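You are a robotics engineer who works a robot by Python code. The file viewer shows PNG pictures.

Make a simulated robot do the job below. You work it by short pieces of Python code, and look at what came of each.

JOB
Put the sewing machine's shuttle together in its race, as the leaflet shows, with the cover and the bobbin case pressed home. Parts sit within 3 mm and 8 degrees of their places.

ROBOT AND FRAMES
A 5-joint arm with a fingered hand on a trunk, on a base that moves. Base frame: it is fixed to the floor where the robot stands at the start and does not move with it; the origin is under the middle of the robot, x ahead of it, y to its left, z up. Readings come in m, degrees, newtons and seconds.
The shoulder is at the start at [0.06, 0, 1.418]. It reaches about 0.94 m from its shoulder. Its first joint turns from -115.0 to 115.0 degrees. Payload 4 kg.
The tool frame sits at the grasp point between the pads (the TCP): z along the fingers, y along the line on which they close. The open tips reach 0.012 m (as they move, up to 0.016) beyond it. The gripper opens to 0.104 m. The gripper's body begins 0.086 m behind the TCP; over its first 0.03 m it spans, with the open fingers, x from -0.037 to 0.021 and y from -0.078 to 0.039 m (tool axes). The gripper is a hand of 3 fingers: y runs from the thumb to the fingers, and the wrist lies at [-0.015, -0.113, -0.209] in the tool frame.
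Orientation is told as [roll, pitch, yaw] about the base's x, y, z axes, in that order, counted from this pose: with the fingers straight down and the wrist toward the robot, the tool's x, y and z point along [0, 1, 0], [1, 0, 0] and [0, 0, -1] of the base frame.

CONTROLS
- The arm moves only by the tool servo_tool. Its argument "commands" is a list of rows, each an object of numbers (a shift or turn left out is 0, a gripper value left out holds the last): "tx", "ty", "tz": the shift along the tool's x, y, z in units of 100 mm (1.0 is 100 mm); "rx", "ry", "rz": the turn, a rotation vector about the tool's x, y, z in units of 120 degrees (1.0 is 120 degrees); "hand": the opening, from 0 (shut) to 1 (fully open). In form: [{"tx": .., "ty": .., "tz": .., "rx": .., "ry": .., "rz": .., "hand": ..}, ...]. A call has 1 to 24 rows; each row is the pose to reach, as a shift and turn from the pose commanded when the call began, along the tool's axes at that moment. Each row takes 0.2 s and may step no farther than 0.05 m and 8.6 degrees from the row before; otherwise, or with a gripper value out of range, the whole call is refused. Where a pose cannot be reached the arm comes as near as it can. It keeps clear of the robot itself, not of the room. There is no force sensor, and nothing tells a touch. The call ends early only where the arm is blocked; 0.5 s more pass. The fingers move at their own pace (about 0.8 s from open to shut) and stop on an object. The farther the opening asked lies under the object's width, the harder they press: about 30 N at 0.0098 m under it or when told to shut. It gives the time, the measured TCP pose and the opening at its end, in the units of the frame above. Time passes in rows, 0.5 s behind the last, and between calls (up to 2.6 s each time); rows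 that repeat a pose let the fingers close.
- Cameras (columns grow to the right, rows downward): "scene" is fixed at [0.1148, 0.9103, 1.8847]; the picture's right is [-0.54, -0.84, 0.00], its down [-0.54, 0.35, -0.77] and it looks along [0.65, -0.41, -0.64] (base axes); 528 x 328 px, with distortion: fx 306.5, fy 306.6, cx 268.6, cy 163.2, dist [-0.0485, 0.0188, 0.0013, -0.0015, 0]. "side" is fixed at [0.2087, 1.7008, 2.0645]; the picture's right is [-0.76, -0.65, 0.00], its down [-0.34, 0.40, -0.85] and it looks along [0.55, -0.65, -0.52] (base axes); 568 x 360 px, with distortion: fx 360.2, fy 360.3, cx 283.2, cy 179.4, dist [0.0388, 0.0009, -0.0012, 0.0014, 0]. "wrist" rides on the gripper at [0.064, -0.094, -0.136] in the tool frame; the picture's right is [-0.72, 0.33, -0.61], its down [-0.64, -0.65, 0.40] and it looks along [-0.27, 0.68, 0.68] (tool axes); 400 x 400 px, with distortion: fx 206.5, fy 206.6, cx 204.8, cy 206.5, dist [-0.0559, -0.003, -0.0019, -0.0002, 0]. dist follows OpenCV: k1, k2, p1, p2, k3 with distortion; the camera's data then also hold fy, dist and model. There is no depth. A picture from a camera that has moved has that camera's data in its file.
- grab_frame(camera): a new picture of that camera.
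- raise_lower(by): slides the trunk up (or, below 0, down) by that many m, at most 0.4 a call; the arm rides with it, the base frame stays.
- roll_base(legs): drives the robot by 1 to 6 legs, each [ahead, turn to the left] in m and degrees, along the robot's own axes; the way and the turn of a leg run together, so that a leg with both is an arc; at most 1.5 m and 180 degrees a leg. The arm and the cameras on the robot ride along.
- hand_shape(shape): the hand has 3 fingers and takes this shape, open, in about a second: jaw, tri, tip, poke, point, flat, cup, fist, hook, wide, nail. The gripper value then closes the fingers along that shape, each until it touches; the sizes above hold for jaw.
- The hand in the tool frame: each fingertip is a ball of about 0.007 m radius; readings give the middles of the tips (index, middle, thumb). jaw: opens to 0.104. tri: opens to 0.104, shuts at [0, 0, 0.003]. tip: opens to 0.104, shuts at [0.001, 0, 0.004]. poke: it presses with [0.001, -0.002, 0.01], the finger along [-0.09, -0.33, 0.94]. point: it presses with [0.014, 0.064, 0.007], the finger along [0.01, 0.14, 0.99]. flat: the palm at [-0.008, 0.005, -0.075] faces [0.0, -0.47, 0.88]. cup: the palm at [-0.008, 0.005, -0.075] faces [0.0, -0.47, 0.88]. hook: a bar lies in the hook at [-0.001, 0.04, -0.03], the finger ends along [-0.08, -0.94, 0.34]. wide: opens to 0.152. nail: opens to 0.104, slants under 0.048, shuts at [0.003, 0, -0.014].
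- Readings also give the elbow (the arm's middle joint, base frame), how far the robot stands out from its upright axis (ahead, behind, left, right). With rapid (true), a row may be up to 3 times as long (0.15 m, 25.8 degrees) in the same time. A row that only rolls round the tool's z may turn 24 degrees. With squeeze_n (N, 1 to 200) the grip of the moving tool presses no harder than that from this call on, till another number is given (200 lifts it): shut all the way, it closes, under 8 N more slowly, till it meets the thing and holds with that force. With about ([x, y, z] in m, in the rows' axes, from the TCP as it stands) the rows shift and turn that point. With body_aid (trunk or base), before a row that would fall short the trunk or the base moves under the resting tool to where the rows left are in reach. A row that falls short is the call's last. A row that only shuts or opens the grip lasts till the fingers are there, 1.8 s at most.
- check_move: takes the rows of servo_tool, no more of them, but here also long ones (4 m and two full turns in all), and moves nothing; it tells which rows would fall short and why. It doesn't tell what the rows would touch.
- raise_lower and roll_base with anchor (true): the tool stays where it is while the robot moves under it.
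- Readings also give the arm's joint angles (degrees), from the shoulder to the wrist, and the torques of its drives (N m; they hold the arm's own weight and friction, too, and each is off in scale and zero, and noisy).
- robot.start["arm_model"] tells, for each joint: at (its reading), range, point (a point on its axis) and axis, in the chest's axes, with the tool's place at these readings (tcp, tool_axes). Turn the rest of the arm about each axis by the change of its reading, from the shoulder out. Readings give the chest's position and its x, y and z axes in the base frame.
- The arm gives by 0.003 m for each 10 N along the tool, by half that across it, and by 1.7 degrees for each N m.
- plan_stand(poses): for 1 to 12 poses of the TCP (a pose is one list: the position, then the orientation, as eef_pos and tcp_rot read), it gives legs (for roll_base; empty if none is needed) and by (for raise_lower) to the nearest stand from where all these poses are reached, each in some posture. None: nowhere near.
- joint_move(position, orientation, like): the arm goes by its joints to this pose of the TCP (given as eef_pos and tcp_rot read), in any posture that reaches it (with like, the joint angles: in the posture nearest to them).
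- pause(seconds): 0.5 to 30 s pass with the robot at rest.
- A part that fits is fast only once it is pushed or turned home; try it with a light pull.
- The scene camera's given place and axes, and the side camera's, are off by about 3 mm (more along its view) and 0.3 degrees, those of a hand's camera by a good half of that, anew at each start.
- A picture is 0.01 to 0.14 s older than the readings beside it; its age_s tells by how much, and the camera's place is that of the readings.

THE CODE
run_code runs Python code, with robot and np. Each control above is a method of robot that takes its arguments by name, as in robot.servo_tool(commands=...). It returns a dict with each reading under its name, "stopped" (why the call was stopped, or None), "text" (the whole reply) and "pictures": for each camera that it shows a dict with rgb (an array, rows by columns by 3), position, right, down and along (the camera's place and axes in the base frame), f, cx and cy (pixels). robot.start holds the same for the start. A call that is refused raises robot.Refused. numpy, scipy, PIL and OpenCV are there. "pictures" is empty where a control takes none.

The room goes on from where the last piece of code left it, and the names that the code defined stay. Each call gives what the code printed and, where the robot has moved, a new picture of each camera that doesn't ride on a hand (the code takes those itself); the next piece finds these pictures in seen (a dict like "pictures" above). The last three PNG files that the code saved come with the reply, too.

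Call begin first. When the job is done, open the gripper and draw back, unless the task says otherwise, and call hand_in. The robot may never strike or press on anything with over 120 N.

Request:
begin()

```text
The code runs in /workdir/runs/start0.
time: 0.0
eef_pos: [0.2805, 0.1803, 0.9551]
tcp_rot: [2.5, -28.2, 33.7]
opening: 0.1037
shape: jaw
fingertips: [[0.0053, 0.0575, 0.0037], [-0.0105, 0.0593, 0.0044], [-0.0003, -0.059, 0.002]]
joint angles: [-35.8, 96.5, 0.0, 133.4, 0.0, -115.2, 2.4]
joint torques: [-0.34, -13.91, 0.23, 3.86, 0.01, -1.28, 0.11]
elbow: [0.3293, 0.195, 1.3425]
trunk travel left (down, up): [-0.931, 0.059]
robot x, y, heading: [0.0015, -0.0004, -0.0]
stands out: [0.414, 0.286, 0.326, 0.326]
chest position: [-0.0001, 0.0003, 1.418]
chest axes: [[1.0, 0.0, 0.0], [0.0, 1.0, -0.0002], [0.0, 0.0002, 1.0]]
at 0 s; pictures: scene, side
```

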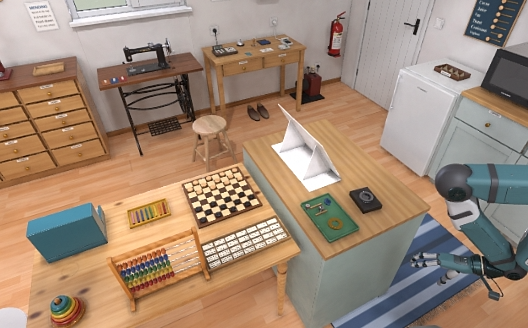

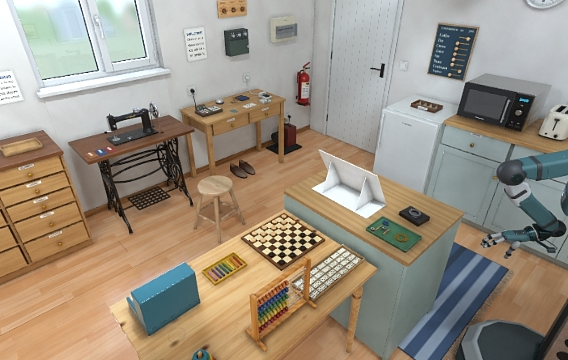

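```python
import numpy as np, cv2, json
from PIL import Image
s=robot.start
print(s.keys())
print(s['arm_model'])
for k,p in s['pictures'].items():
    print(k,{a:(b if a!='rgb' else b.shape) for a,b in p.items()})
def save(rgb,name,box=None,scale=3):
    im=Image.fromarray(rgb)
    if box: im=im.crop(box)
    im=im.resize((int(im.width*scale),int(im.height*scale)),Image.BICUBIC)
    im.save(name)
save(s['pictures']['scene']['rgb'],'a.png',(230,90,440,270),5)
save(s['pictures']['side']['rgb'],'b.png',(280,130,480,280),5)
w=robot.grab_frame(camera='wrist')
print(w['text'])
print(w.keys())
save(w['pictures']['wrist']['rgb'],'c.png',None,2)
```

```text
dict_keys(['stopped', 'text', 'time', 'eef_pos', 'tcp_rot', 'opening', 'shape', 'fingertips', 'joint angles', 'joint torques', 'elbow', 'trunk travel left (down, up)', 'robot x, y, heading', 'stands out', 'chest position', 'chest axes', 'pictures', 'arm_model'])
{'at': [-35.84, 96.5, 0.0, 133.41, 0.0, -115.17, 2.4], 'range': [[-112.0, 112.0], [-18.0, 155.0], [0.0, 0.0], [2.0, 147.0], [0.0, 0.0], [-115.0, 115.0], [-172.0, 172.0]], 'point': [[0.06, -0.0002, -0.0999], [0.06, -0.0002, 0.0001], [0.142, 0.059, -0.0114], [0.3299, 0.1948, -0.0754], [0.279, 0.158, -0.1771], [0.1295, 0.05, -0.3324], [0.181, 0.0873, -0.3617]], 'axis': [[0.0, 0.0002, -1.0], [-0.5855, 0.8106, 0.0001], [0.0, 0.0, 0.0], [-0.5855, 0.8106, 0.0001], [0.0, 0.0, 0.0], [-0.5855, 0.8106, 0.0001], [0.7363, 0.5319, -0.4184]], 'slides': [False, False, False, False, False, False, False], 'tcp': [0.2813, 0.1802, -0.4624], 'tool_axes': [[-0.5708, 0.8202, 0.0382], [0.7334, 0.4884, 0.473], [0.3693, 0.298, -0.8803]]}
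scene {'position': array([0.1148, 0.9103, 1.8847]), 'right': array([-0.5388, -0.8424,  0.    ]), 'down': array([-0.5419,  0.3465, -0.7657]), 'along': array([ 0.6451, -0.4125, -0.6432]), 'f': 306.5, 'cx': 268.6, 'cy': 163.2, 'fy': 306.6, 'dist': array([-0.0485,  0.0188,  0.0013, -0.0015,  0.    ]), 'model': 'radial', 'age_s': 0.107, 'rgb': (328, 528, 3)}
wrist {'position': array([0.1259, 0.1461, 1.0327]), 'right': array([ 0.4221, -0.6133,  0.6675]), 'down': array([ 0.0365, -0.7243, -0.6886]), 'along': array([ 0.9058,  0.315 , -0.2834]), 'f': 206.5, 'cx': 204.8, 'cy': 206.5, 'fy': 206.6, 'dist': array([-0.0559, -0.003 , -0.0019, -0.0002,  0.    ]), 'model': 'radial', 'age_s': 0.036, 'rgb': (400, 400, 3)}
side {'position': array([0.2087, 1.7008, 2.0645]), 'right': array([-0.76  , -0.6499,  0.    ]), 'down': array([-0.3395,  0.3971, -0.8527]), 'along': array([ 0.5541, -0.648 , -0.5225]), 'f': 360.2, 'cx': 283.2, 'cy': 179.4, 'fy': 360.3, 'dist': array([ 0.0388,  0.0009, -0.0012,  0.0014,  0.    ]), 'model': 'radial', 'age_s': 0.105, 'rgb': (360, 568, 3)}
taken
dict_keys(['stopped', 'text', 'taken', 'pictures'])
at 0 s; pictures: a.png, b.png, c.png
```

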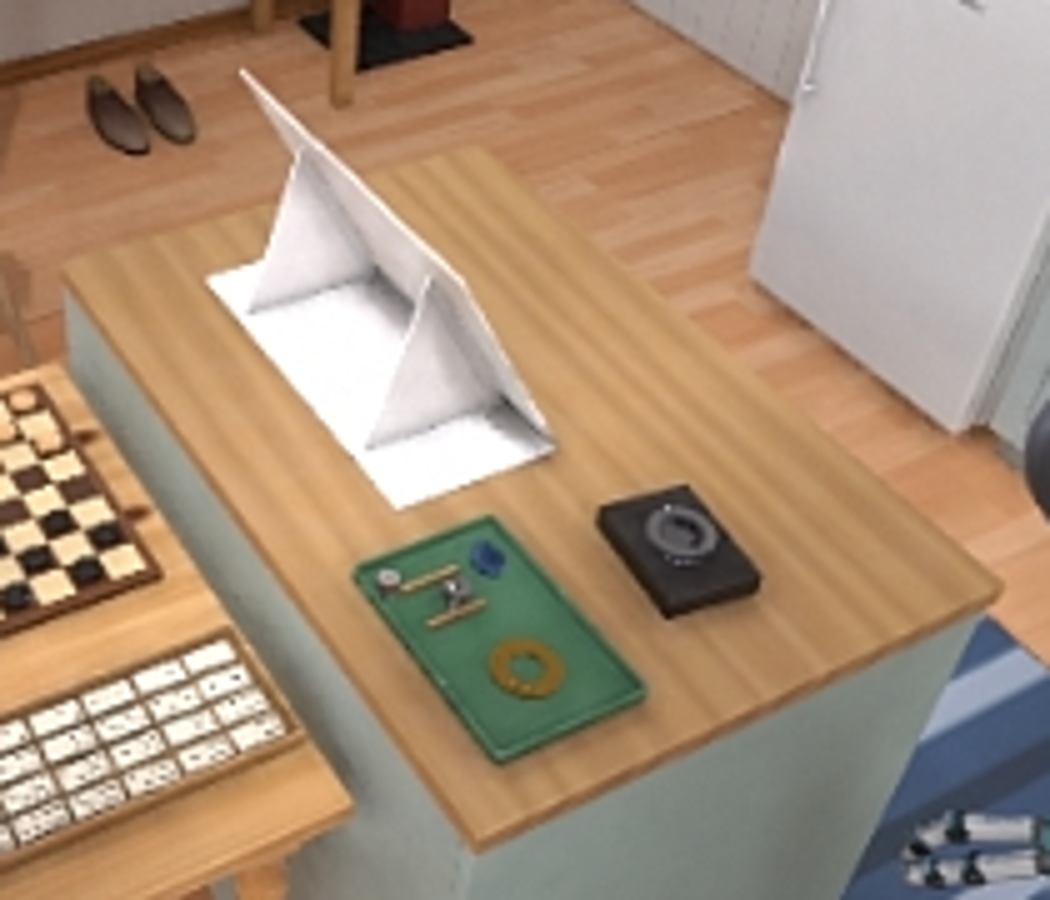

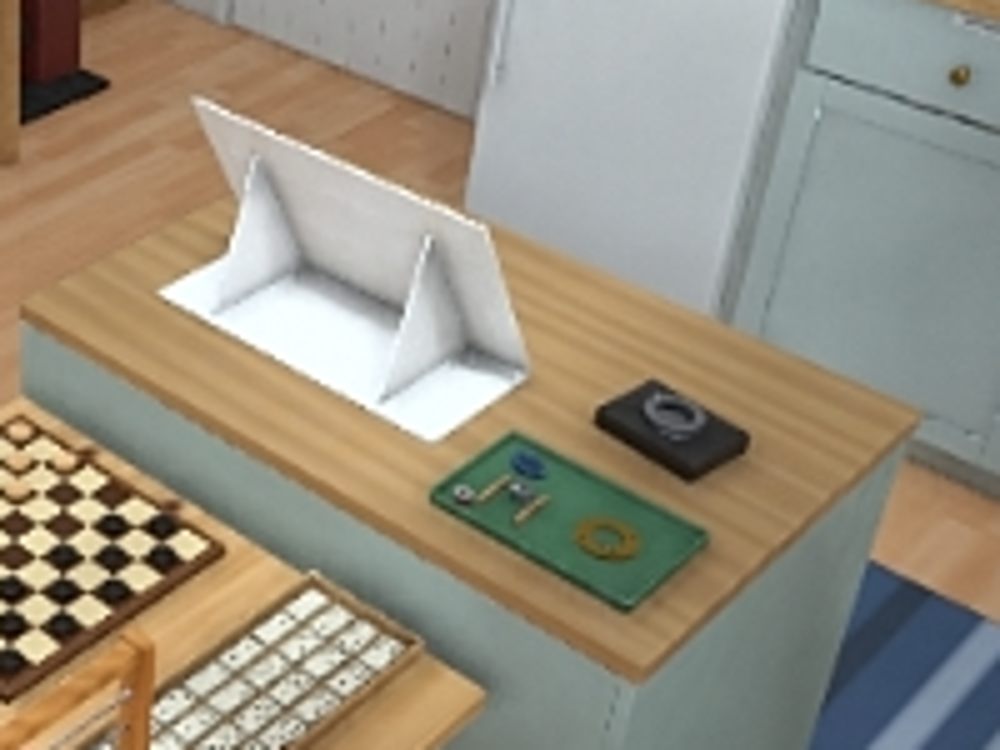

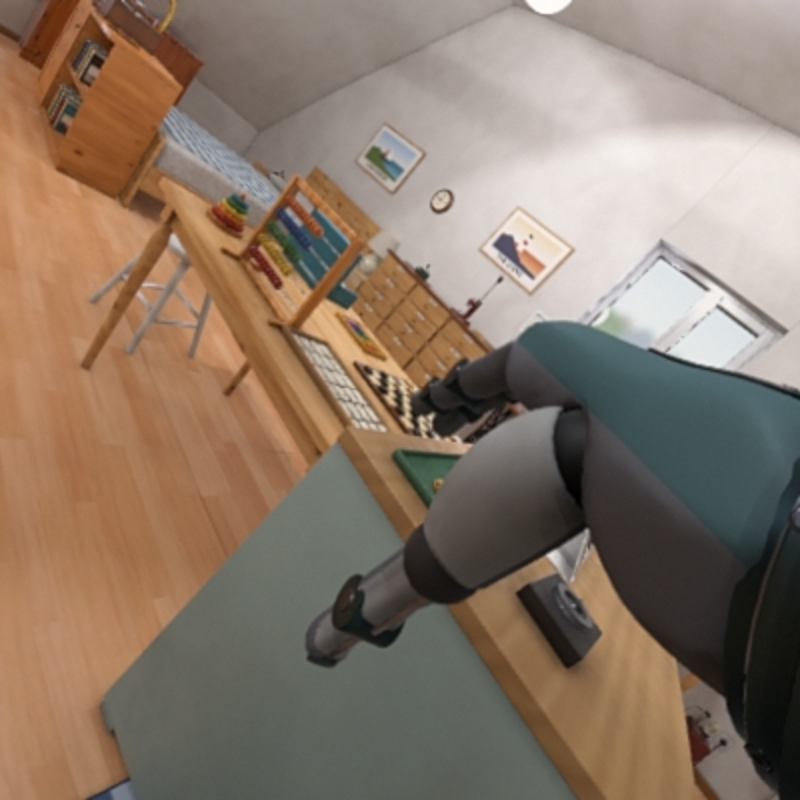

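```python
from scipy.spatial.transform import Rotation as Rot
def Kof(p): return np.array([[p['f'],0,p['cx']],[0,p['fy'],p['cy']],[0,0,1.]])
def Rc(p):
    M=np.array([p['right'],p['down'],p['along']]).T
    U,S,V=np.linalg.svd(M); return U@V
def ray(p,u,v):
    n=cv2.undistortPoints(np.array([[[u,v]]],float),Kof(p),np.array(p['dist'],float))[0,0]
    d=Rc(p)@np.array([n[0],n[1],1.]); return np.array(p['position'],float),d/np.linalg.norm(d)
def proj(p,X):
    X=np.atleast_2d(np.array(X,float)); c=(X-p['position'])@Rc(p)
    o,_=cv2.projectPoints(c,np.zeros(3),np.zeros(3),Kof(p),np.array(p['dist'],float)); return o[:,0]
def tri(obs):
    A=np.zeros((3,3));b=np.zeros(3);rs=[]
    for p,u,v in obs:
        o,d=ray(p,u,v);M=np.eye(3)-np.outer(d,d);A+=M;b+=M@o;rs.append((o,M))
    X=np.linalg.solve(A,b); return X,[float(np.linalg.norm(M@(X-o))) for o,M in rs]
def onz(p,u,v,z):
    o,d=ray(p,u,v); return o+d*(z-o[2])/d[2]
np.set_printoptions(precision=4,suppress=True,linewidth=150)
sc=s['pictures']['scene'];sd=s['pictures']['side']
def A(u,v): return (sc,230+u/5-.5,90+v/5-.5)
def B(u,v): return (sd,280+u/5-.5,130+v/5-.5)
for n,a,b in [('c1',(478,843),(640,670)),('c2',(1003,585),(921,413)),('c3',(63,265),(20,305)),('race',(680,530),(675,411)),('ring',(526,667),(607,538)),('blue',(487,557),(528,464)),('bob',(388,578),(463,492)),('case',(456,590),(520,490)),('leaftop1',(243,70),(194,97)),('leaftop2',(460,278),(487,225)),('leafbot',(555,448),(528,375)),('leafback',(400,507),(432,441)),('leafback2',(207,277),(160,292)),('blk1',(598,510),(595,415)),('blk2',(688,485),(652,380)),('blk3',(760,575),(749,435)),('blk4',(668,603),(690,468))]:
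    print(n,tri([A(*a),B(*b)]))
print(onz(*A(478,145),0.9))
```

```text
c1 (array([0.58  , 0.3443, 0.8065]), [0.004427330632846214, 0.004427330632846073])
c2 (array([ 0.5152, -0.2527,  0.8103]), [0.0015216296943747526, 0.0015216296943749677])
c3 (array([1.45  , 0.2447, 0.805 ]), [0.0037926169386436437, 0.0037926169386429858])
race (array([ 0.7066, -0.0029,  0.8598]), [0.0024650505816620934, 0.0024650505816620804])
ring (array([0.6835, 0.2024, 0.8228]), [0.0026561660941432715, 0.0026561660941431795])
blue (array([0.8014, 0.1459, 0.825 ]), [0.0029999678437350264, 0.002999967843735116])
bob (array([0.8269, 0.2452, 0.8326]), [0.0037904361632309556, 0.003790436163230741])
case (array([0.7833, 0.2002, 0.8304]), [0.004112380914699192, 0.004112380914699469])
leaftop1 (array([1.312 , 0.0846, 1.0836]), [0.003514737563265754, 0.0035147375632653822])
leaftop2 (array([0.8954, 0.1375, 1.0896]), [0.003039763594179792, 0.0030397635941798794])
leafbot (array([ 0.8844, -0.019 ,  0.8169]), [0.00285738932287419, 0.002857389322874377])
leafback (array([0.9064, 0.166 , 0.8147]), [0.003809771120110921, 0.0038097711201112877])
leafback2 (array([1.3189, 0.1248, 0.821 ]), [0.0036468720169168215, 0.00364687201691719])
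blk1 (array([0.7856, 0.0181, 0.829 ]), [0.0013301216595188899, 0.0013301216595187047])
blk2 (array([ 0.7613, -0.0782,  0.8345]), [0.003275802812504383, 0.003275802812504404])
blk3 (array([ 0.6346, -0.0369,  0.8435]), [0.0018823611654304052, 0.0018823611654304507])
blk4 (array([0.6608, 0.054 , 0.8374]), [0.002776616808703693, 0.0027766168087041735])
[ 1.273  -0.2377  0.9   ]
at 0 s; pictures: none, as the robot has not moved
```

```python
from scipy.optimize import least_squares
am=s['arm_model']
Q0=np.array(am['at']);PT=np.array(am['point']);AX=np.array(am['axis']);RNG=np.array(am['range'])
TCP0=np.array(am['tcp']);U,_,V=np.linalg.svd(np.array(am['tool_axes']).T);RT0=U@V
JI=[0,1,3,5,6]
R0=np.array([[0,1,0],[1,0,0],[0,0,-1.]]).T
def rpy2R(r): return Rot.from_euler('xyz',r,degrees=True).as_matrix()@R0
def R2rpy(R): return Rot.from_matrix(R@R0.T).as_euler('xyz',degrees=True)
ST={}
def upd(r):
    global ST
    if 'eef_pos' in r: ST=r
    return r
upd(s)
def chest():
    U,_,V=np.linalg.svd(np.array(ST['chest axes']).T); return np.array(ST['chest position']),U@V
def fk(q5,ch=None,pts=False):
    R=np.eye(3);t=np.zeros(3);P=[]
    for a,i in zip(q5,JI):
        P.append(R@PT[i]+t)
        Ri=Rot.from_rotvec(AX[i]/np.linalg.norm(AX[i])*np.radians(a-Q0[i])).as_matrix()
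        t=t+R@(PT[i]-Ri@PT[i]);R=R@Ri
    c,C=ch or chest()
    if pts: return [c+C@p for p in P]
    return c+C@(R@TCP0+t),C@R@RT0
def qnow(): return np.array(ST['joint angles'])[JI]
def pose(): return np.array(ST['eef_pos']),rpy2R(ST['tcp_rot'])
CAMP=np.array([0.064,-0.094,-0.136])
wp=s['pictures']['wrist'];p_,R_=pose()
CAMP=R_.T@(wp['position']-p_);CAMR=R_.T@Rc(wp);print(CAMP,CAMR.T)
LO=RNG[JI,0]+1;HI=RNG[JI,1]-1
def ik(res,q0=None):
    q0=np.clip(qnow() if q0 is None else np.array(q0,float),LO+.01,HI-.01)
    r=least_squares(res,q0,bounds=(LO,HI),xtol=1e-12,ftol=1e-12);return r.x,np.abs(r.fun).max()
def ik_z(p,z=(0,0,-1),q0=None,ch=None):
    z=np.array(z,float);z/=np.linalg.norm(z)
    def res(q):
        a,R=fk(q,ch);return np.r_[a-p,0.2*(R[:,2]-z)]
    return ik(res,q0)
print(fk(qnow()),pose())
for p in [(0.45,0.1,1.05),(0.68,0.2,0.83),(0.83,0.245,0.83),(0.7,0,0.86)]:
    q,e=ik_z(p);print(p,q,e,R2rpy(fk(q)[1]),fk(q,pts=True)[2:4])
# room
for n,a,b in [('fridge front-left-bottom',(380,145),(373,172)),('table corner',(300,252),(377,268))]:
    print(n,tri([(sc,*a),(sd,*b)]))
print(onz(sc,380,145,0),onz(sc,421,177,0),onz(sd,428,197,0),onz(sd,520,235,0),onz(sd,456,245,0),onz(sd,510,270,0))
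```

```text
[ 0.0633 -0.0934 -0.1355] [[-0.7184  0.325  -0.6151]
 [-0.641  -0.6528  0.4037]
 [-0.2703  0.6843  0.6773]]
(array([0.2814, 0.1803, 0.9557]), array([[-0.5703,  0.7334,  0.37  ],
       [ 0.8206,  0.4877,  0.2979],
       [ 0.038 ,  0.4735, -0.88  ]])) (array([0.2805, 0.1803, 0.9551]), array([[-0.5715,  0.7332,  0.3686],
       [ 0.8197,  0.489 ,  0.2982],
       [ 0.0384,  0.4726, -0.8805]]))
(0.45, 0.1, 1.05) [-12.211   48.3458 135.9679 -41.3115   0.0014] 8.089045544501516e-10 [ 0.     -0.     12.2088] [array([0.332 , 0.059 , 1.6157]), array([0.3424, 0.0612, 1.2593])]
(0.68, 0.2, 0.83) [-16.538   98.9041  51.3458  -7.2477   0.0014] 8.572031973130834e-13 [ 0.     -0.     16.5357] [array([0.3758, 0.0939, 1.3287]), array([0.5756, 0.1532, 1.0393])]
(0.83, 0.245, 0.83) [-16.4279 114.8608  12.2945   6.5662   1.01  ] 0.06157168426541504 [ 0.739  -9.2756 15.61  ] [array([0.3402, 0.0828, 1.2415]), array([0.633 , 0.169 , 1.0571])]
(0.7, 0, 0.86) [  1.3624  91.4394  62.7286 -11.1659   0.0014] 4.0846215298984134e-12 [ 0.     -0.     -1.3647] [array([ 0.3981, -0.0079,  1.3722]), array([ 0.5862, -0.0125,  1.0693])]
fridge front-left-bottom (array([ 1.4742, -1.1453,  0.2687]), [0.04768394708062289, 0.04768394708062263])
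table corner (array([0.7147, 0.3607, 0.697 ]), [0.006614239704794922, 0.006614239704795033])
[ 1.6299 -1.4313  0.    ] [ 1.0853 -1.3736  0.    ] [ 1.0669 -1.5494  0.    ] [ 0.2482 -1.4864  0.    ] [ 0.6132 -0.9994  0.    ] [ 0.2108 -0.9765  0.    ]
at 0 s; pictures: none, as the robot has not moved
```

```python
CMD=list(pose())
def rows_of(poses,hands=None):
    p0,Rr=CMD;rows=[]
    for i,(p,R) in enumerate(poses):
        t=Rr.T@(p-p0)/0.1;r=Rot.from_matrix(Rr.T@R).as_rotvec(degrees=True)/120
        d=dict(tx=float(t[0]),ty=float(t[1]),tz=float(t[2]),rx=float(r[0]),ry=float(r[1]),rz=float(r[2]))
        if hands is not None and hands[i] is not None: d['hand']=float(hands[i])
        rows.append(d)
    return rows
def brief(r):
    print('t',r.get('time'),'pos',r['eef_pos'],'rot',r['tcp_rot'],'open',r['opening'],'q',np.array(r['joint angles'])[JI],'chest z',r['chest position'][2],'stopped',r['stopped'])
def run(poses,hands=None,verbose=False,**kw):
    global CMD
    for k in range(0,len(poses),24):
        ps=poses[k:k+24];hs=None if hands is None else hands[k:k+24]
        r=upd(robot.servo_tool(commands=rows_of(ps,hs),**kw))
        if verbose: print(r['text'])
        if r['stopped'] or 'short' in r['text']:
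            print('!!',r['text']);CMD=list(pose());return r
        CMD=[ps[-1][0].copy(),ps[-1][1].copy()]
    return r
def qcmd():
    def res(q):
        a,R=fk(q);return np.r_[a-CMD[0],0.2*Rot.from_matrix(R@CMD[1].T).as_rotvec()]
    return ik(res)[0]
def jpath(q1,q0=None,dp=0.035,da=6.5):
    q0=qcmd() if q0 is None else q0
    n=1
    while True:
        P=[fk(q0+(q1-q0)*i/n) for i in range(n+1)]
        ok=all(np.linalg.norm(a[0]-b[0])<dp and np.degrees(Rot.from_matrix(a[1].T@b[1]).magnitude())<da for a,b in zip(P,P[1:]))
        if ok: return P[1:]
        n+=1
q1,e=ik_z((0.45,0.1,1.05))
P=jpath(q1);print(len(P),np.array([p for p,R in P]))
print(robot.check_move(commands=rows_of(P))['text'])
r=run(P,verbose=True)
def shot(name='w.png',scale=2.5,box=None):
    w=robot.grab_frame(camera='wrist')['pictures']['wrist']
    if name: save(w['rgb'],name,box,scale)
    return w
w1=shot()
```

```text
7 [[0.3149 0.1822 0.9555]
 [0.3465 0.1784 0.961 ]
 [0.3755 0.1701 0.9709]
 [0.4011 0.1575 0.9852]
 [0.4224 0.1412 1.0033]
 [0.4389 0.1218 1.0251]
 [0.45   0.1    1.05  ]]
every row is in reach
fingertips at the last pose, as now bent (base frame): [[0.506, 0.118, 1.048], [0.511, 0.102, 1.047], [0.393, 0.088, 1.049]]
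time: 2.0
eef_pos: [0.455, 0.101, 1.0505]
tcp_rot: [-0.1, 0.0, 12.4]
opening: 0.1037
shape: jaw
fingertips: [[0.0053, 0.0575, 0.0037], [-0.0105, 0.0593, 0.0044], [-0.0003, -0.059, 0.002]]
joint angles: [-12.3, 48.3, 0.0, 135.3, 0.0, -40.5, -0.1]
joint torques: [0.36, -16.05, -0.25, -1.14, 0.01, -1.0, 0.02]
elbow: [0.3312, 0.0584, 1.6169]
joints allow a turn about the tool's z of: [0.0, 0.0]
trunk travel left (down, up): [-0.931, 0.059]
robot x, y, heading: [0.0015, -0.0004, -0.0]
stands out: [0.533, 0.286, 0.326, 0.326]
chest position: [0.0003, 0.0007, 1.418]
chest axes: [[1.0, 0.0, -0.0003], [0.0, 1.0, -0.0005], [0.0003, 0.0005, 1.0]]
at 2 s; pictures: scene, side, w.png
```

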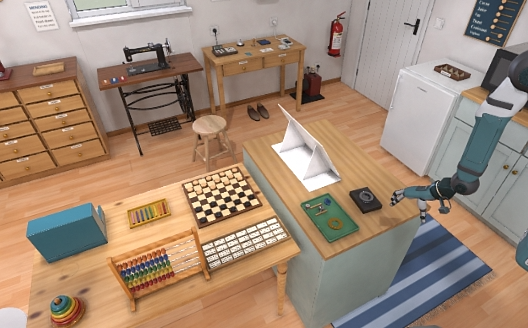

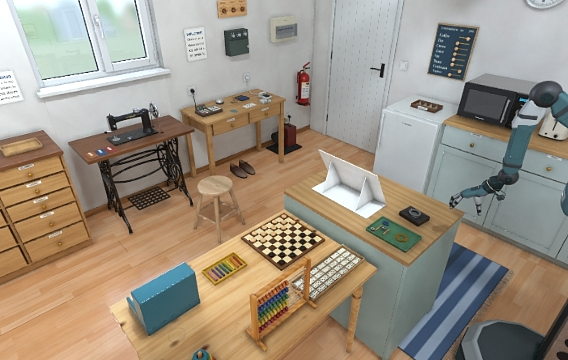

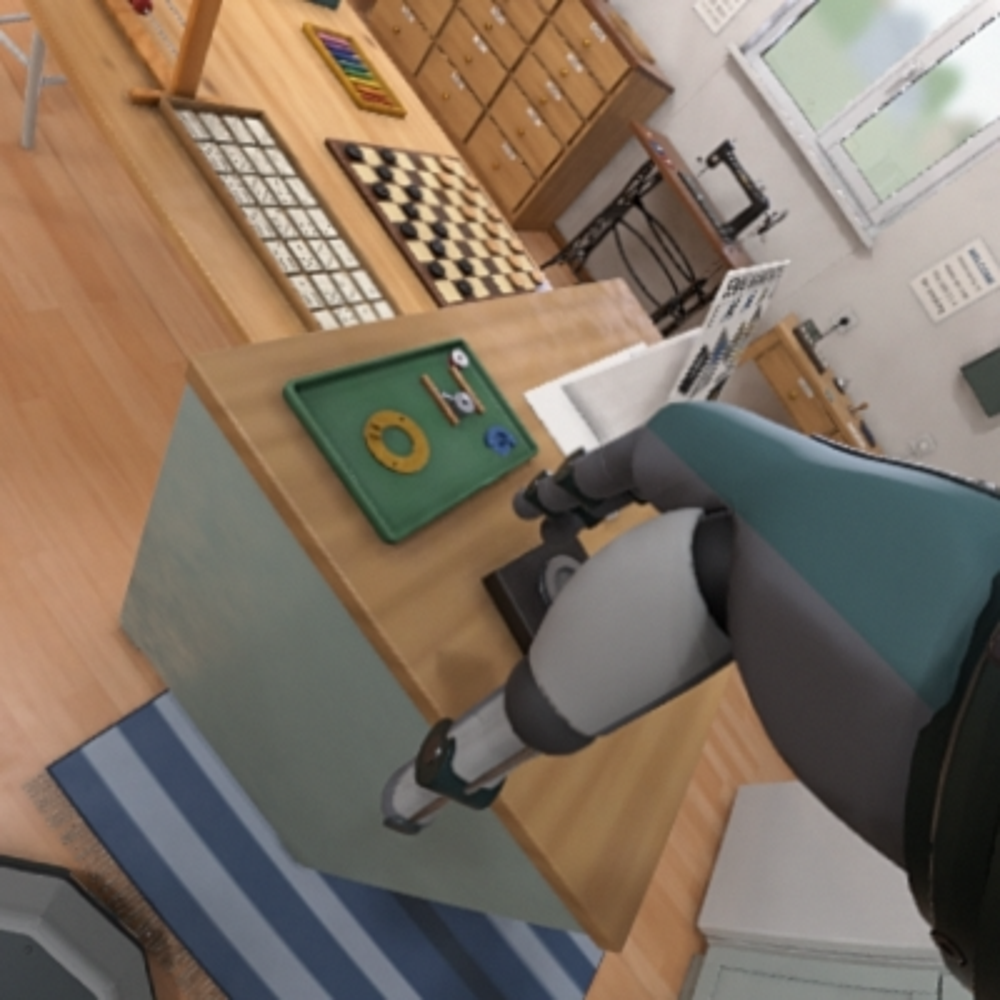

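```python
r=upd(robot.pause(seconds=1));brief(r);print(CMD[0],R2rpy(CMD[1]))
def goz(p,z=(0,0,-1),**kw):
    q,e=ik_z(np.array(p,float),z)
    assert e<1e-3,(q,e)
    r=run(jpath(q),**kw);brief(r);return r
goz((0.66,0.10,0.90))
r=upd(robot.pause(seconds=0.5));brief(r)
w2=shot('w.png')
```

```text
t 3.0 pos [0.4548, 0.1005, 1.0504] rot [-0.1, -0.1, 12.4] open 0.1037 q [-12.2  48.4 135.3 -40.7  -0.2] chest z 1.418 stopped None
[0.45 0.1  1.05] [ 0.     -0.     12.2088]
t 5.3 pos [0.6634, 0.0987, 0.9023] rot [0.0, 0.1, 8.0] open 0.1037 q [ -8.   81.4  78.7 -17.    0. ] chest z 1.418 stopped None
t 5.8 pos [0.6633, 0.0988, 0.9024] rot [0.0, 0.1, 8.0] open 0.1037 q [ -8.   81.4  78.7 -17.1   0. ] chest z 1.418 stopped None
at 6 s; pictures: scene, side, w.png
```

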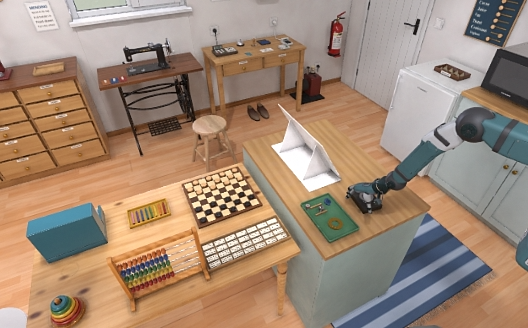

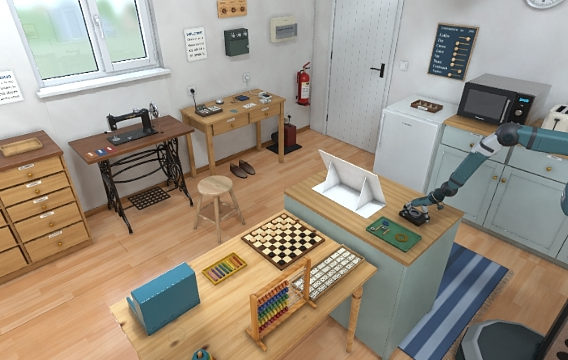

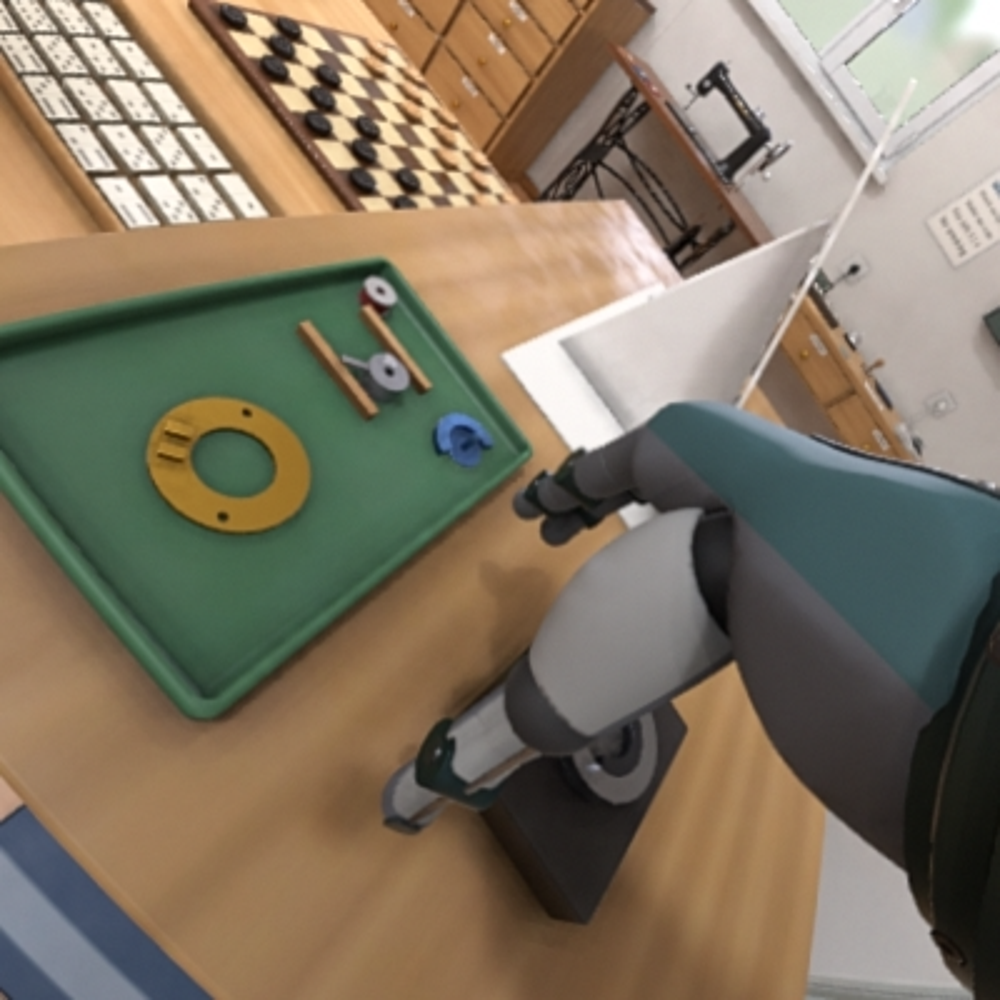

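```python
CMD=list(pose())
goz((0.60,0.05,1.00))
goz((0.42,0.0,1.12))
r=upd(robot.roll_base(legs=[[0,-90],[0.78,0]]));print(r['text'])
CMD=list(pose())
w=shot('w.png',2)
```

```text
t 7.0 pos [0.5985, 0.0515, 0.9993] rot [0.1, -0.3, 3.7] open 0.1037 q [ -3.8  61.5 106.6 -25.3   0. ] chest z 1.4179 stopped None
Traceback (most recent call last):
  File "code6", line 4, in <module>
    goz((0.42,0.0,1.12))
    ~~~^^^^^^^^^^^^^^^^^
  File "code5", line 6, in goz
    assert e<1e-3,(q,e)
           ^^^^^^
AssertionError: (array([  2.3336,  32.5375, 146.    , -33.7015,  -0.3292]), np.float64(0.00723648600615262))
at 7 s; pictures: scene, side
```

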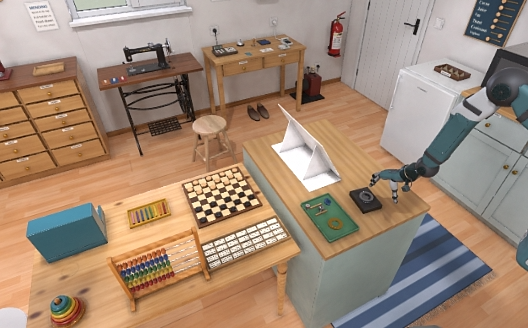

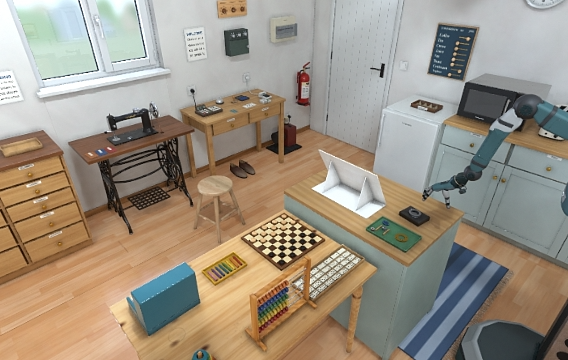

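```python
goz((0.43,0.0,1.06))
r=upd(robot.roll_base(legs=[[0,-90],[0.72,0],[0,84]]));print(r['text'])
CMD=list(pose())
w=shot('w.png',2)
```

```text
t 8.7 pos [0.4286, -0.0001, 1.0604] rot [0.1, -0.3, -2.6] open 0.1037 q [  2.3  46.6 142.4 -46.3   0.3] chest z 1.418 stopped None
time: 20.1
eef_pos: [0.4285, -0.7522, 1.0596]
tcp_rot: [0.0, -0.1, -6.7]
opening: 0.1037
shape: jaw
fingertips: [[0.0053, 0.0575, 0.0037], [-0.0105, 0.0593, 0.0044], [-0.0003, -0.059, 0.002]]
joint angles: [2.4, 46.4, 0.0, 142.4, 0.0, -45.9, -0.2]
joint torques: [-0.7, -15.68, 0.1, -0.45, 0.0, -0.85, 0.16]
elbow: [0.3311, -0.7563, 1.6252]
trunk travel left (down, up): [-0.931, 0.059]
robot x, y, heading: [-0.0027, -0.72, -4.8]
stands out: [0.504, 0.286, 0.326, 0.326]
chest position: [0.001, -0.7176, 1.4179]
chest axes: [[0.9967, -0.0809, 0.0], [0.0809, 0.9967, 0.0001], [0.0, -0.0001, 1.0]]
at 20 s; pictures: scene, side, w.png
```

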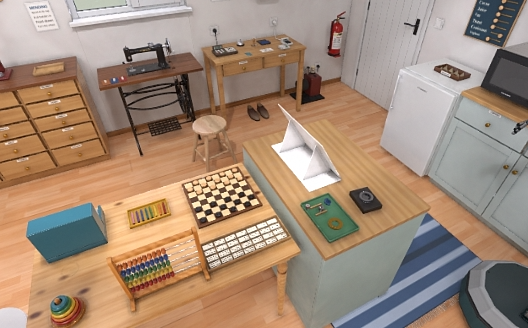

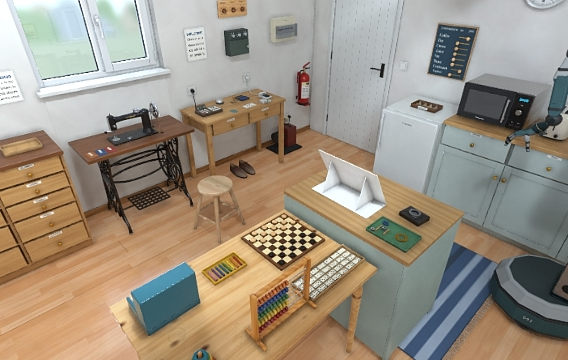

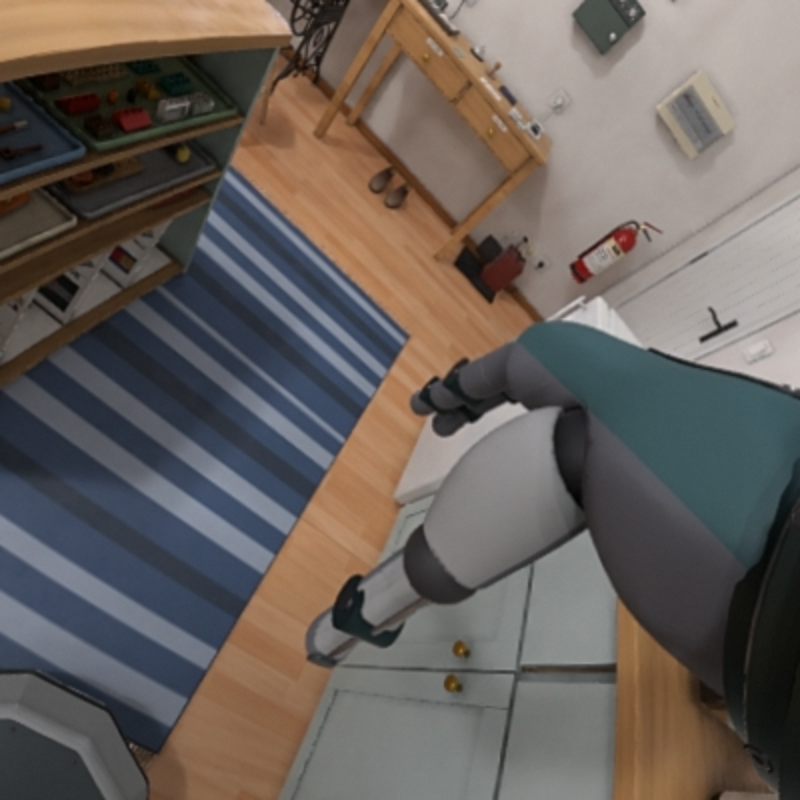

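```python
r=upd(robot.roll_base(legs=[[1.05,0],[0,88]]));print(r['text'])
CMD=list(pose())
w=shot('w.png',2)
```

```text
time: 29.0
eef_pos: [1.094, -0.375, 1.0656]
tcp_rot: [-0.1, -0.1, 79.8]
opening: 0.1037
shape: jaw
fingertips: [[0.0053, 0.0575, 0.0037], [-0.0105, 0.0593, 0.0044], [-0.0003, -0.059, 0.002]]
joint angles: [2.3, 46.5, 0.0, 142.4, 0.0, -46.0, -0.1]
joint torques: [0.05, -15.18, -0.19, -0.8, -0.04, -0.9, 0.16]
elbow: [1.0935, -0.4707, 1.6235]
trunk travel left (down, up): [-0.931, 0.059]
robot x, y, heading: [1.0359, -0.7984, 81.8]
stands out: [0.504, 0.286, 0.326, 0.326]
chest position: [1.0346, -0.7987, 1.4238]
chest axes: [[0.1397, 0.9902, 0.0], [-0.9902, 0.1397, -0.0002], [-0.0002, 0.0, 1.0]]
at 29 s; pictures: scene, side, w.png
```

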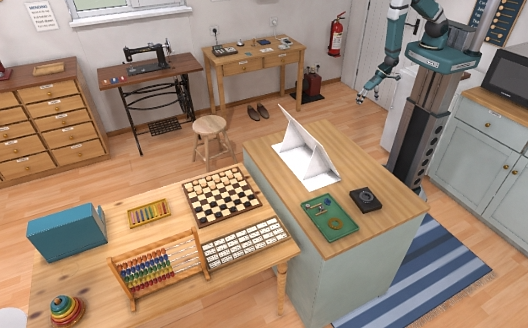

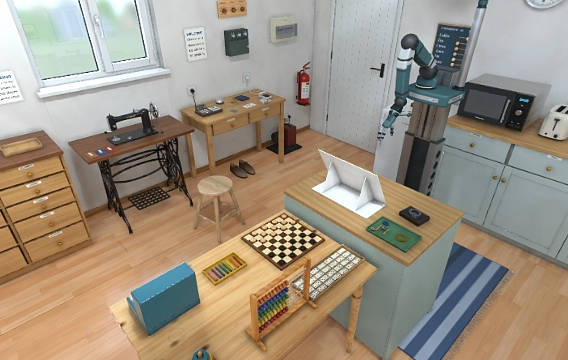

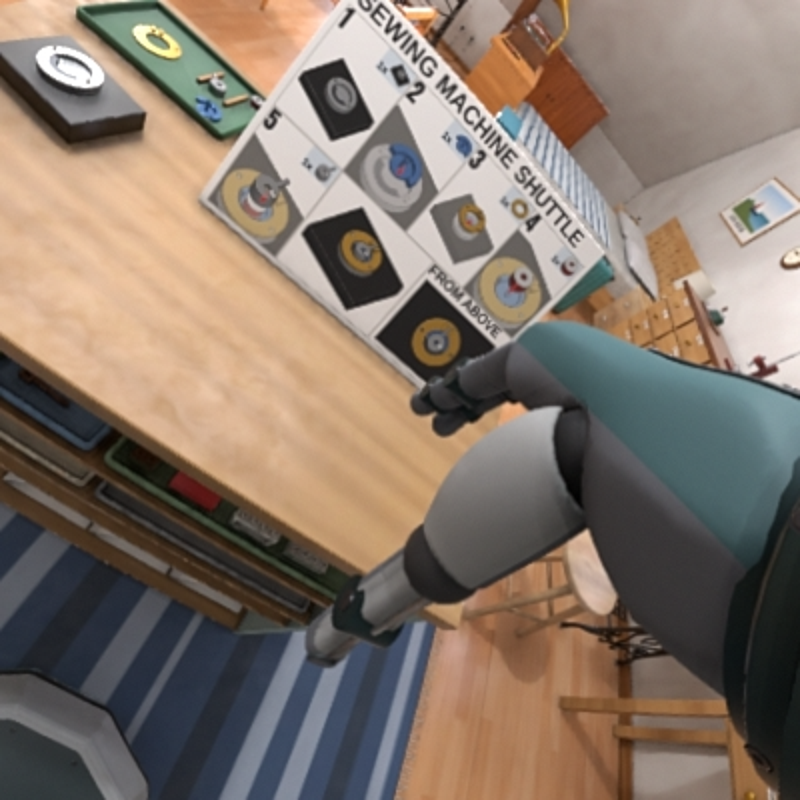

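```python
LO_=np.array([0.8954,0.1375,1.087]);lu=np.array([1.312,0.0846,1.087])-LO_;lu/=np.linalg.norm(lu)
lv=np.array([0.8844,-0.019,0.8169])-LO_;lv-=lu*(lv@lu);lv/=np.linalg.norm(lv);ln=np.cross(lv,lu);print(lu,lv,ln)
def rect(p,O,eu,ev,w,h,res,interp=cv2.INTER_CUBIC):
    U,V=np.meshgrid((np.arange(int(w/res))+.5)*res,(np.arange(int(h/res))+.5)*res)
    X=O+U[...,None]*eu+V[...,None]*ev
    c=(X-p['position'])@Rc(p);z=np.maximum(c[...,2],1e-3);x=c[...,0]/z;y=c[...,1]/z
    k1,k2,p1,p2,k3=p['dist'];r2=x*x+y*y;rad=1+k1*r2+k2*r2*r2
    xd=x*rad+2*p1*x*y+p2*(r2+2*x*x);yd=y*rad+p1*(r2+2*y*y)+2*p2*x*y
    mu=np.where(r2<3.5,p['f']*xd+p['cx'],-10);mv=p['fy']*yd+p['cy']
    return cv2.remap(p['rgb'],mu.astype('f4'),mv.astype('f4'),interp)
def leaf(p,name,u0=-0.01,v0=-0.01,w=0.44,h=0.33,res=0.0003):
    im=rect(p,LO_+u0*lu+v0*lv,lu,lv,w,h,res);Image.fromarray(im).save(name);return im
goz((1.13,-0.11,0.95))
L1=shot('w.png',2);leaf(L1,'l.png');
```

```text
[ 0.992 -0.126  0.   ] [-0.0632 -0.4977 -0.8651] [-0.109  -0.8582  0.5017]
t 31.5 pos [1.1302, -0.1094, 0.9548] rot [0.2, 0.2, 80.6] open 0.1037 q [  1.2  75.9  79.1 -11.8   0.2] chest z 1.4238 stopped None
at 31 s; pictures: scene, side, w.png, l.png
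```

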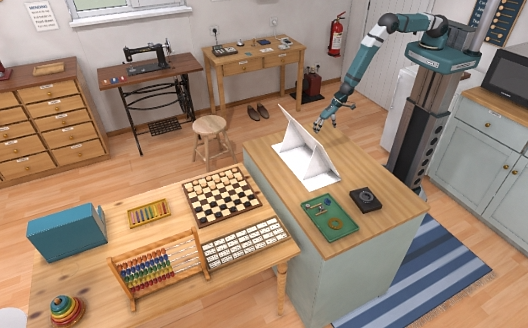

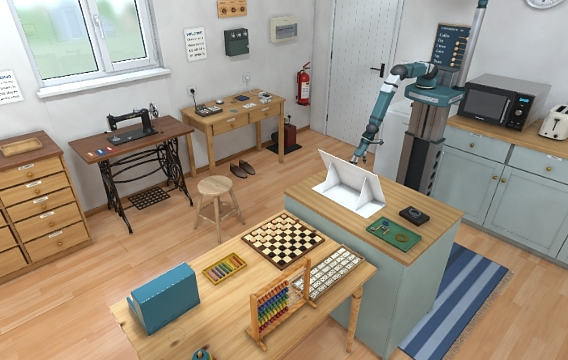

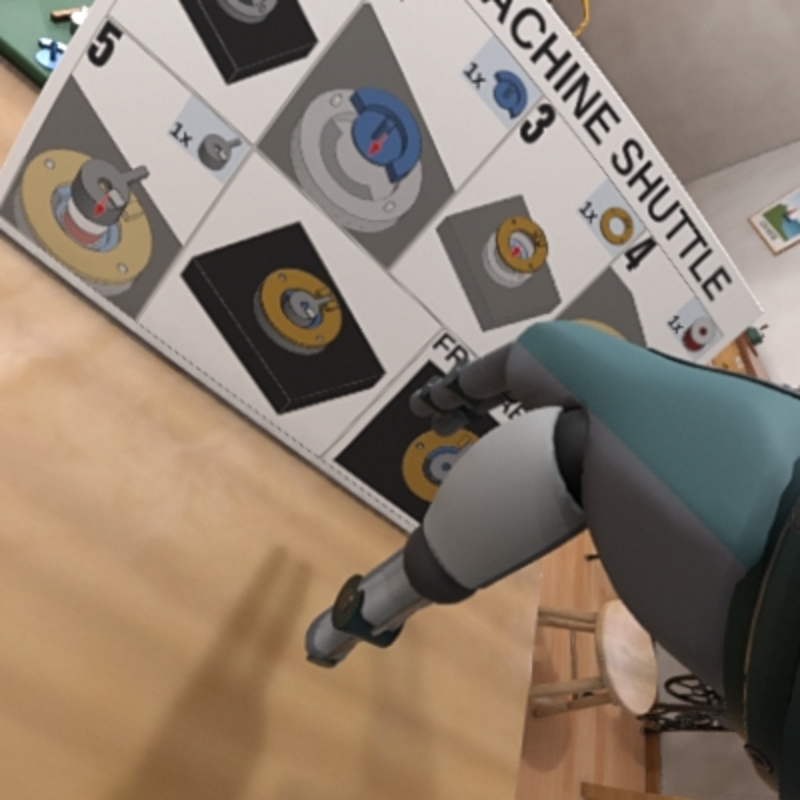

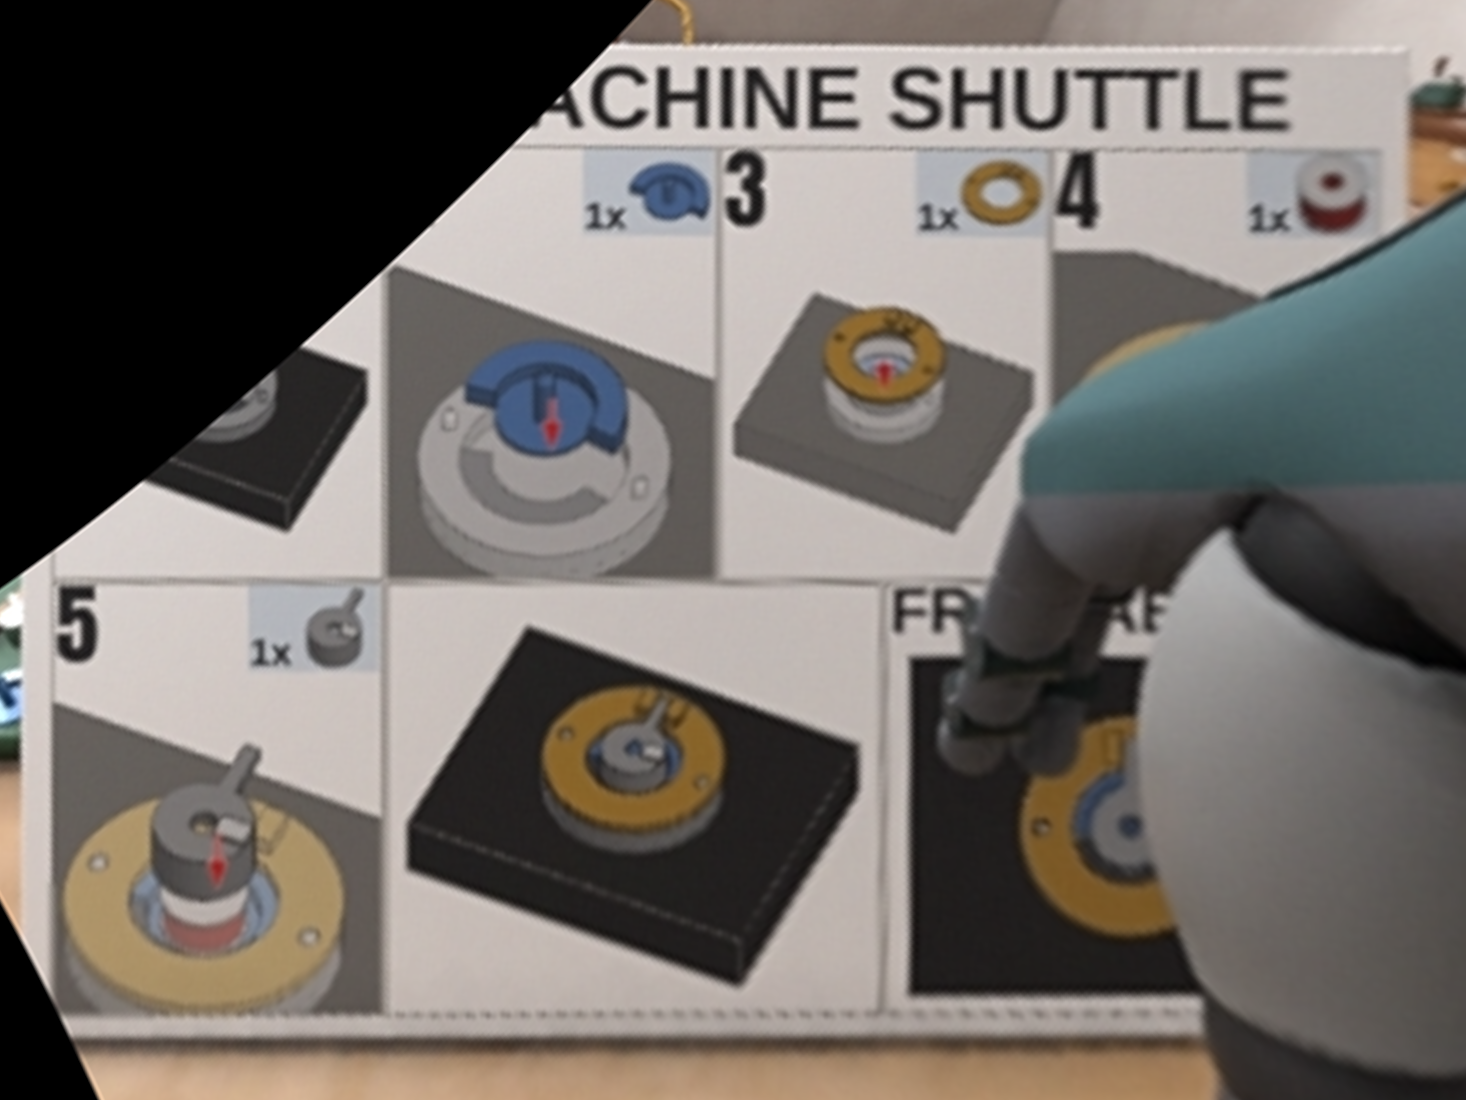

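```python
def campose(p,R): return p+R@CAMP,R@CAMR
HANDPTS=np.array([[x,y,z] for x in(-0.037,0.024) for y in(-0.078,0.074) for z in(-0.129,0.011)]+[list(CAMP)])
def leafclear(q):
    p,R=fk(q);X=p+HANDPTS@R.T;return ((X-LO_)@ln).min(),X[:,2].min()-0.815
def look_leaf(u,v,px=(150,95),tilt=20,dist=0.215):
    T=LO_+u*lu+v*lv
    n=np.array([(px[0]-204.8)/206.5,(px[1]-206.5)/206.5,1]);n/=np.linalg.norm(n)
    def res(q):
        p,R=fk(q);c,C=campose(p,R);d=T-c
        return np.r_[(C.T@d/np.linalg.norm(d)-n)*0.2,(c-LO_)@ln-dist,0.001*q[4],0.001*(q[1]+q[2]+q[3]-143-tilt)]
    q,e=ik(res);return q,e,leafclear(q),fk(q)[0]
for uv in [(0.06,0.10),(0.16,0.11),(0.26,0.10),(0.36,0.10),(0.06,0.24),(0.18,0.23),(0.33,0.24)]:
    print(uv,look_leaf(*uv), look_leaf(*uv,px=(150,120),tilt=5,dist=0.24))
```

```text
(0.06, 0.1) (array([-5.26  , 91.543 , 22.4091, 49.0479,  0.    ]), np.float64(3.0910446424670113e-10), (np.float64(0.01802011156181682), np.float64(0.18139961309086083)), array([ 1.0627, -0.0267,  1.0321])) (array([-6.1699, 76.5239, 57.8923, 13.5838,  0.    ]), np.float64(5.055508789375551e-11), (np.float64(0.01871609640775883), np.float64(0.1942779569223494)), array([ 1.0514, -0.0261,  1.0267]))
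(0.16, 0.11) (array([ 1.7684, 84.9092, 38.3373, 39.7535,  0.    ]), np.float64(3.97693492026896e-09), (np.float64(0.026100153758840935), np.float64(0.16742463618139614)), array([ 1.1465, -0.0533,  1.0181])) (array([ 0.879 , 75.0379, 63.8244,  9.1377,  0.    ]), np.float64(2.092346018667257e-09), (np.float64(0.027302513034724325), np.float64(0.18204265366269412)), array([ 1.1359, -0.0515,  1.0145]))
(0.26, 0.1) (array([ 8.867 , 84.6845, 37.8833, 40.4322,  0.    ]), np.float64(6.545107567035302e-11), (np.float64(0.03151054814221412), np.float64(0.17252272594080165)), array([ 1.231 , -0.0694,  1.0232])) (array([ 8.0179, 74.2437, 64.1553,  9.601 ,  0.    ]), np.float64(1.3699319456605963e-12), (np.float64(0.03303657436052084), np.float64(0.1888303063330743)), array([ 1.221 , -0.0671,  1.0212]))
(0.36, 0.1) (array([15.8644, 88.3389, 30.7049, 43.9562,  0.    ]), np.float64(9.934805746070197e-09), (np.float64(0.03813033304405431), np.float64(0.17067807846046434)), array([ 1.3145, -0.0898,  1.0213])) (array([15.058 , 75.3805, 61.6157, 11.0037,  0.    ]), np.float64(2.7623708598323304e-09), (np.float64(0.040611627069875096), np.float64(0.18865031628345363)), array([ 1.3047, -0.0877,  1.0211]))
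(0.06, 0.24) (array([-5.6714, 91.0596, 45.8421, 26.0983,  0.    ]), np.float64(3.4574121343666775e-11), (np.float64(0.017453372851708417), np.float64(0.06066302239285548)), array([ 1.0547, -0.0958,  0.9113])) (array([-6.6674, 85.3454, 65.0404, -2.3858,  0.    ]), np.float64(1.671729976671088e-10), (np.float64(0.01807952751904127), np.float64(0.07349225829803174)), array([ 1.0436, -0.0952,  0.9059]))
(0.18, 0.23) (array([ 3.5257, 88.2139, 51.946 , 22.8401,  0.    ]), np.float64(1.8732848605651498e-11), (np.float64(0.02731227488430808), np.float64(0.06257418161823214)), array([ 1.155 , -0.1177,  0.9132])) (array([ 2.5717, 83.2287, 69.5608, -4.7895,  0.    ]), np.float64(1.5935901515051754e-08), (np.float64(0.02847956155737192), np.float64(0.07763772453455953)), array([ 1.1447, -0.1156,  0.9101]))
(0.33, 0.24) (array([15.1847, 90.2199, 50.1613, 22.6188,  0.    ]), np.float64(3.542163540259935e-11), (np.float64(0.03743392734264576), np.float64(0.049679500801304455)), array([ 1.2775, -0.155 ,  0.9003])) (array([14.2919, 84.5224, 68.988 , -5.5104,  0.    ]), np.float64(3.5705865486512778e-09), (np.float64(0.03969810791477345), np.float64(0.06748293261939176)), array([ 1.2678, -0.1527,  0.8999]))
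at 31 s; pictures: none, as the robot has not moved
```

```python
CMD=list(pose())
LP=[]
for uv in [(0.33,0.20),(0.20,0.20),(0.08,0.20),(0.10,0.11),(0.33,0.11)]:
    q,e,cl,p=look_leaf(*uv,px=(150,100),tilt=20,dist=0.243);print(q,cl)
    assert cl[0]>0.04 and cl[1]>0.05
    r=run(jpath(q));brief(r);print(CMD[0])
    LP.append(shot(None))
leaf(LP[0],'l0.png',0.20,0.03,0.22,0.28,0.00022);leaf(LP[2],'l1.png',0,0.16,0.26,0.15,0.0002);leaf(LP[3],'l2.png',0,0.02,0.30,0.16,0.0002);
```

```text
[15.0893 80.1414 59.7435 23.1151  0.    ] (np.float64(0.06533708584277921), np.float64(0.11185697316443166))
t 33.0 pos [1.2789, -0.1511, 0.9644] rot [-0.1, 19.8, 67.1] open 0.1037 q [15.1 79.9 60.  22.9 -0.2] chest z 1.4238 stopped None
[ 1.2779 -0.1512  0.9625]
[ 5.273  78.9434 61.7514 22.3052 -0.    ] (np.float64(0.0565914504497158), np.float64(0.11533593935685538))
t 35.1 pos [1.1745, -0.1232, 0.9609] rot [-0.1, 19.9, 76.8] open 0.1037 q [ 5.4 79.8 61.1 22.  -0.2] chest z 1.4238 stopped None
[ 1.1735 -0.1238  0.966 ]
[-3.7466 80.1592 57.481  25.3598  0.    ] (np.float64(0.048152567013039105), np.float64(0.12195118866437205))
t 36.3 pos [1.0761, -0.0974, 0.9671] rot [0.0, 20.0, 85.7] open 0.1037 q [-3.8 81.  56.7 25.2  0.1] chest z 1.4242 stopped None
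[ 1.0762 -0.0974  0.9726]
[-2.1568 77.451  48.3373 37.2117  0.    ] (np.float64(0.05043152406587044), np.float64(0.19831206461120754))
t 37.3 pos [1.0976, -0.0569, 1.0464] rot [0.0, 19.8, 84.3] open 0.1037 q [-2.2 77.9 48.1 36.9 -0.3] chest z 1.4242 stopped None
[ 1.0979 -0.0572  1.049 ]
[14.2443 77.3404 50.1346 35.5251 -0.    ] (np.float64(0.064478188225624), np.float64(0.18985027245540853))
t 39.6 pos [1.2858, -0.1045, 1.0349] rot [0.0, 19.6, 67.9] open 0.1037 q [14.2 77.8 50.1 34.7 -0.1] chest z 1.4242 stopped None
[ 1.2858 -0.1055  1.0405]
at 40 s; pictures: scene, side, l0.png, l1.png, l2.png
```

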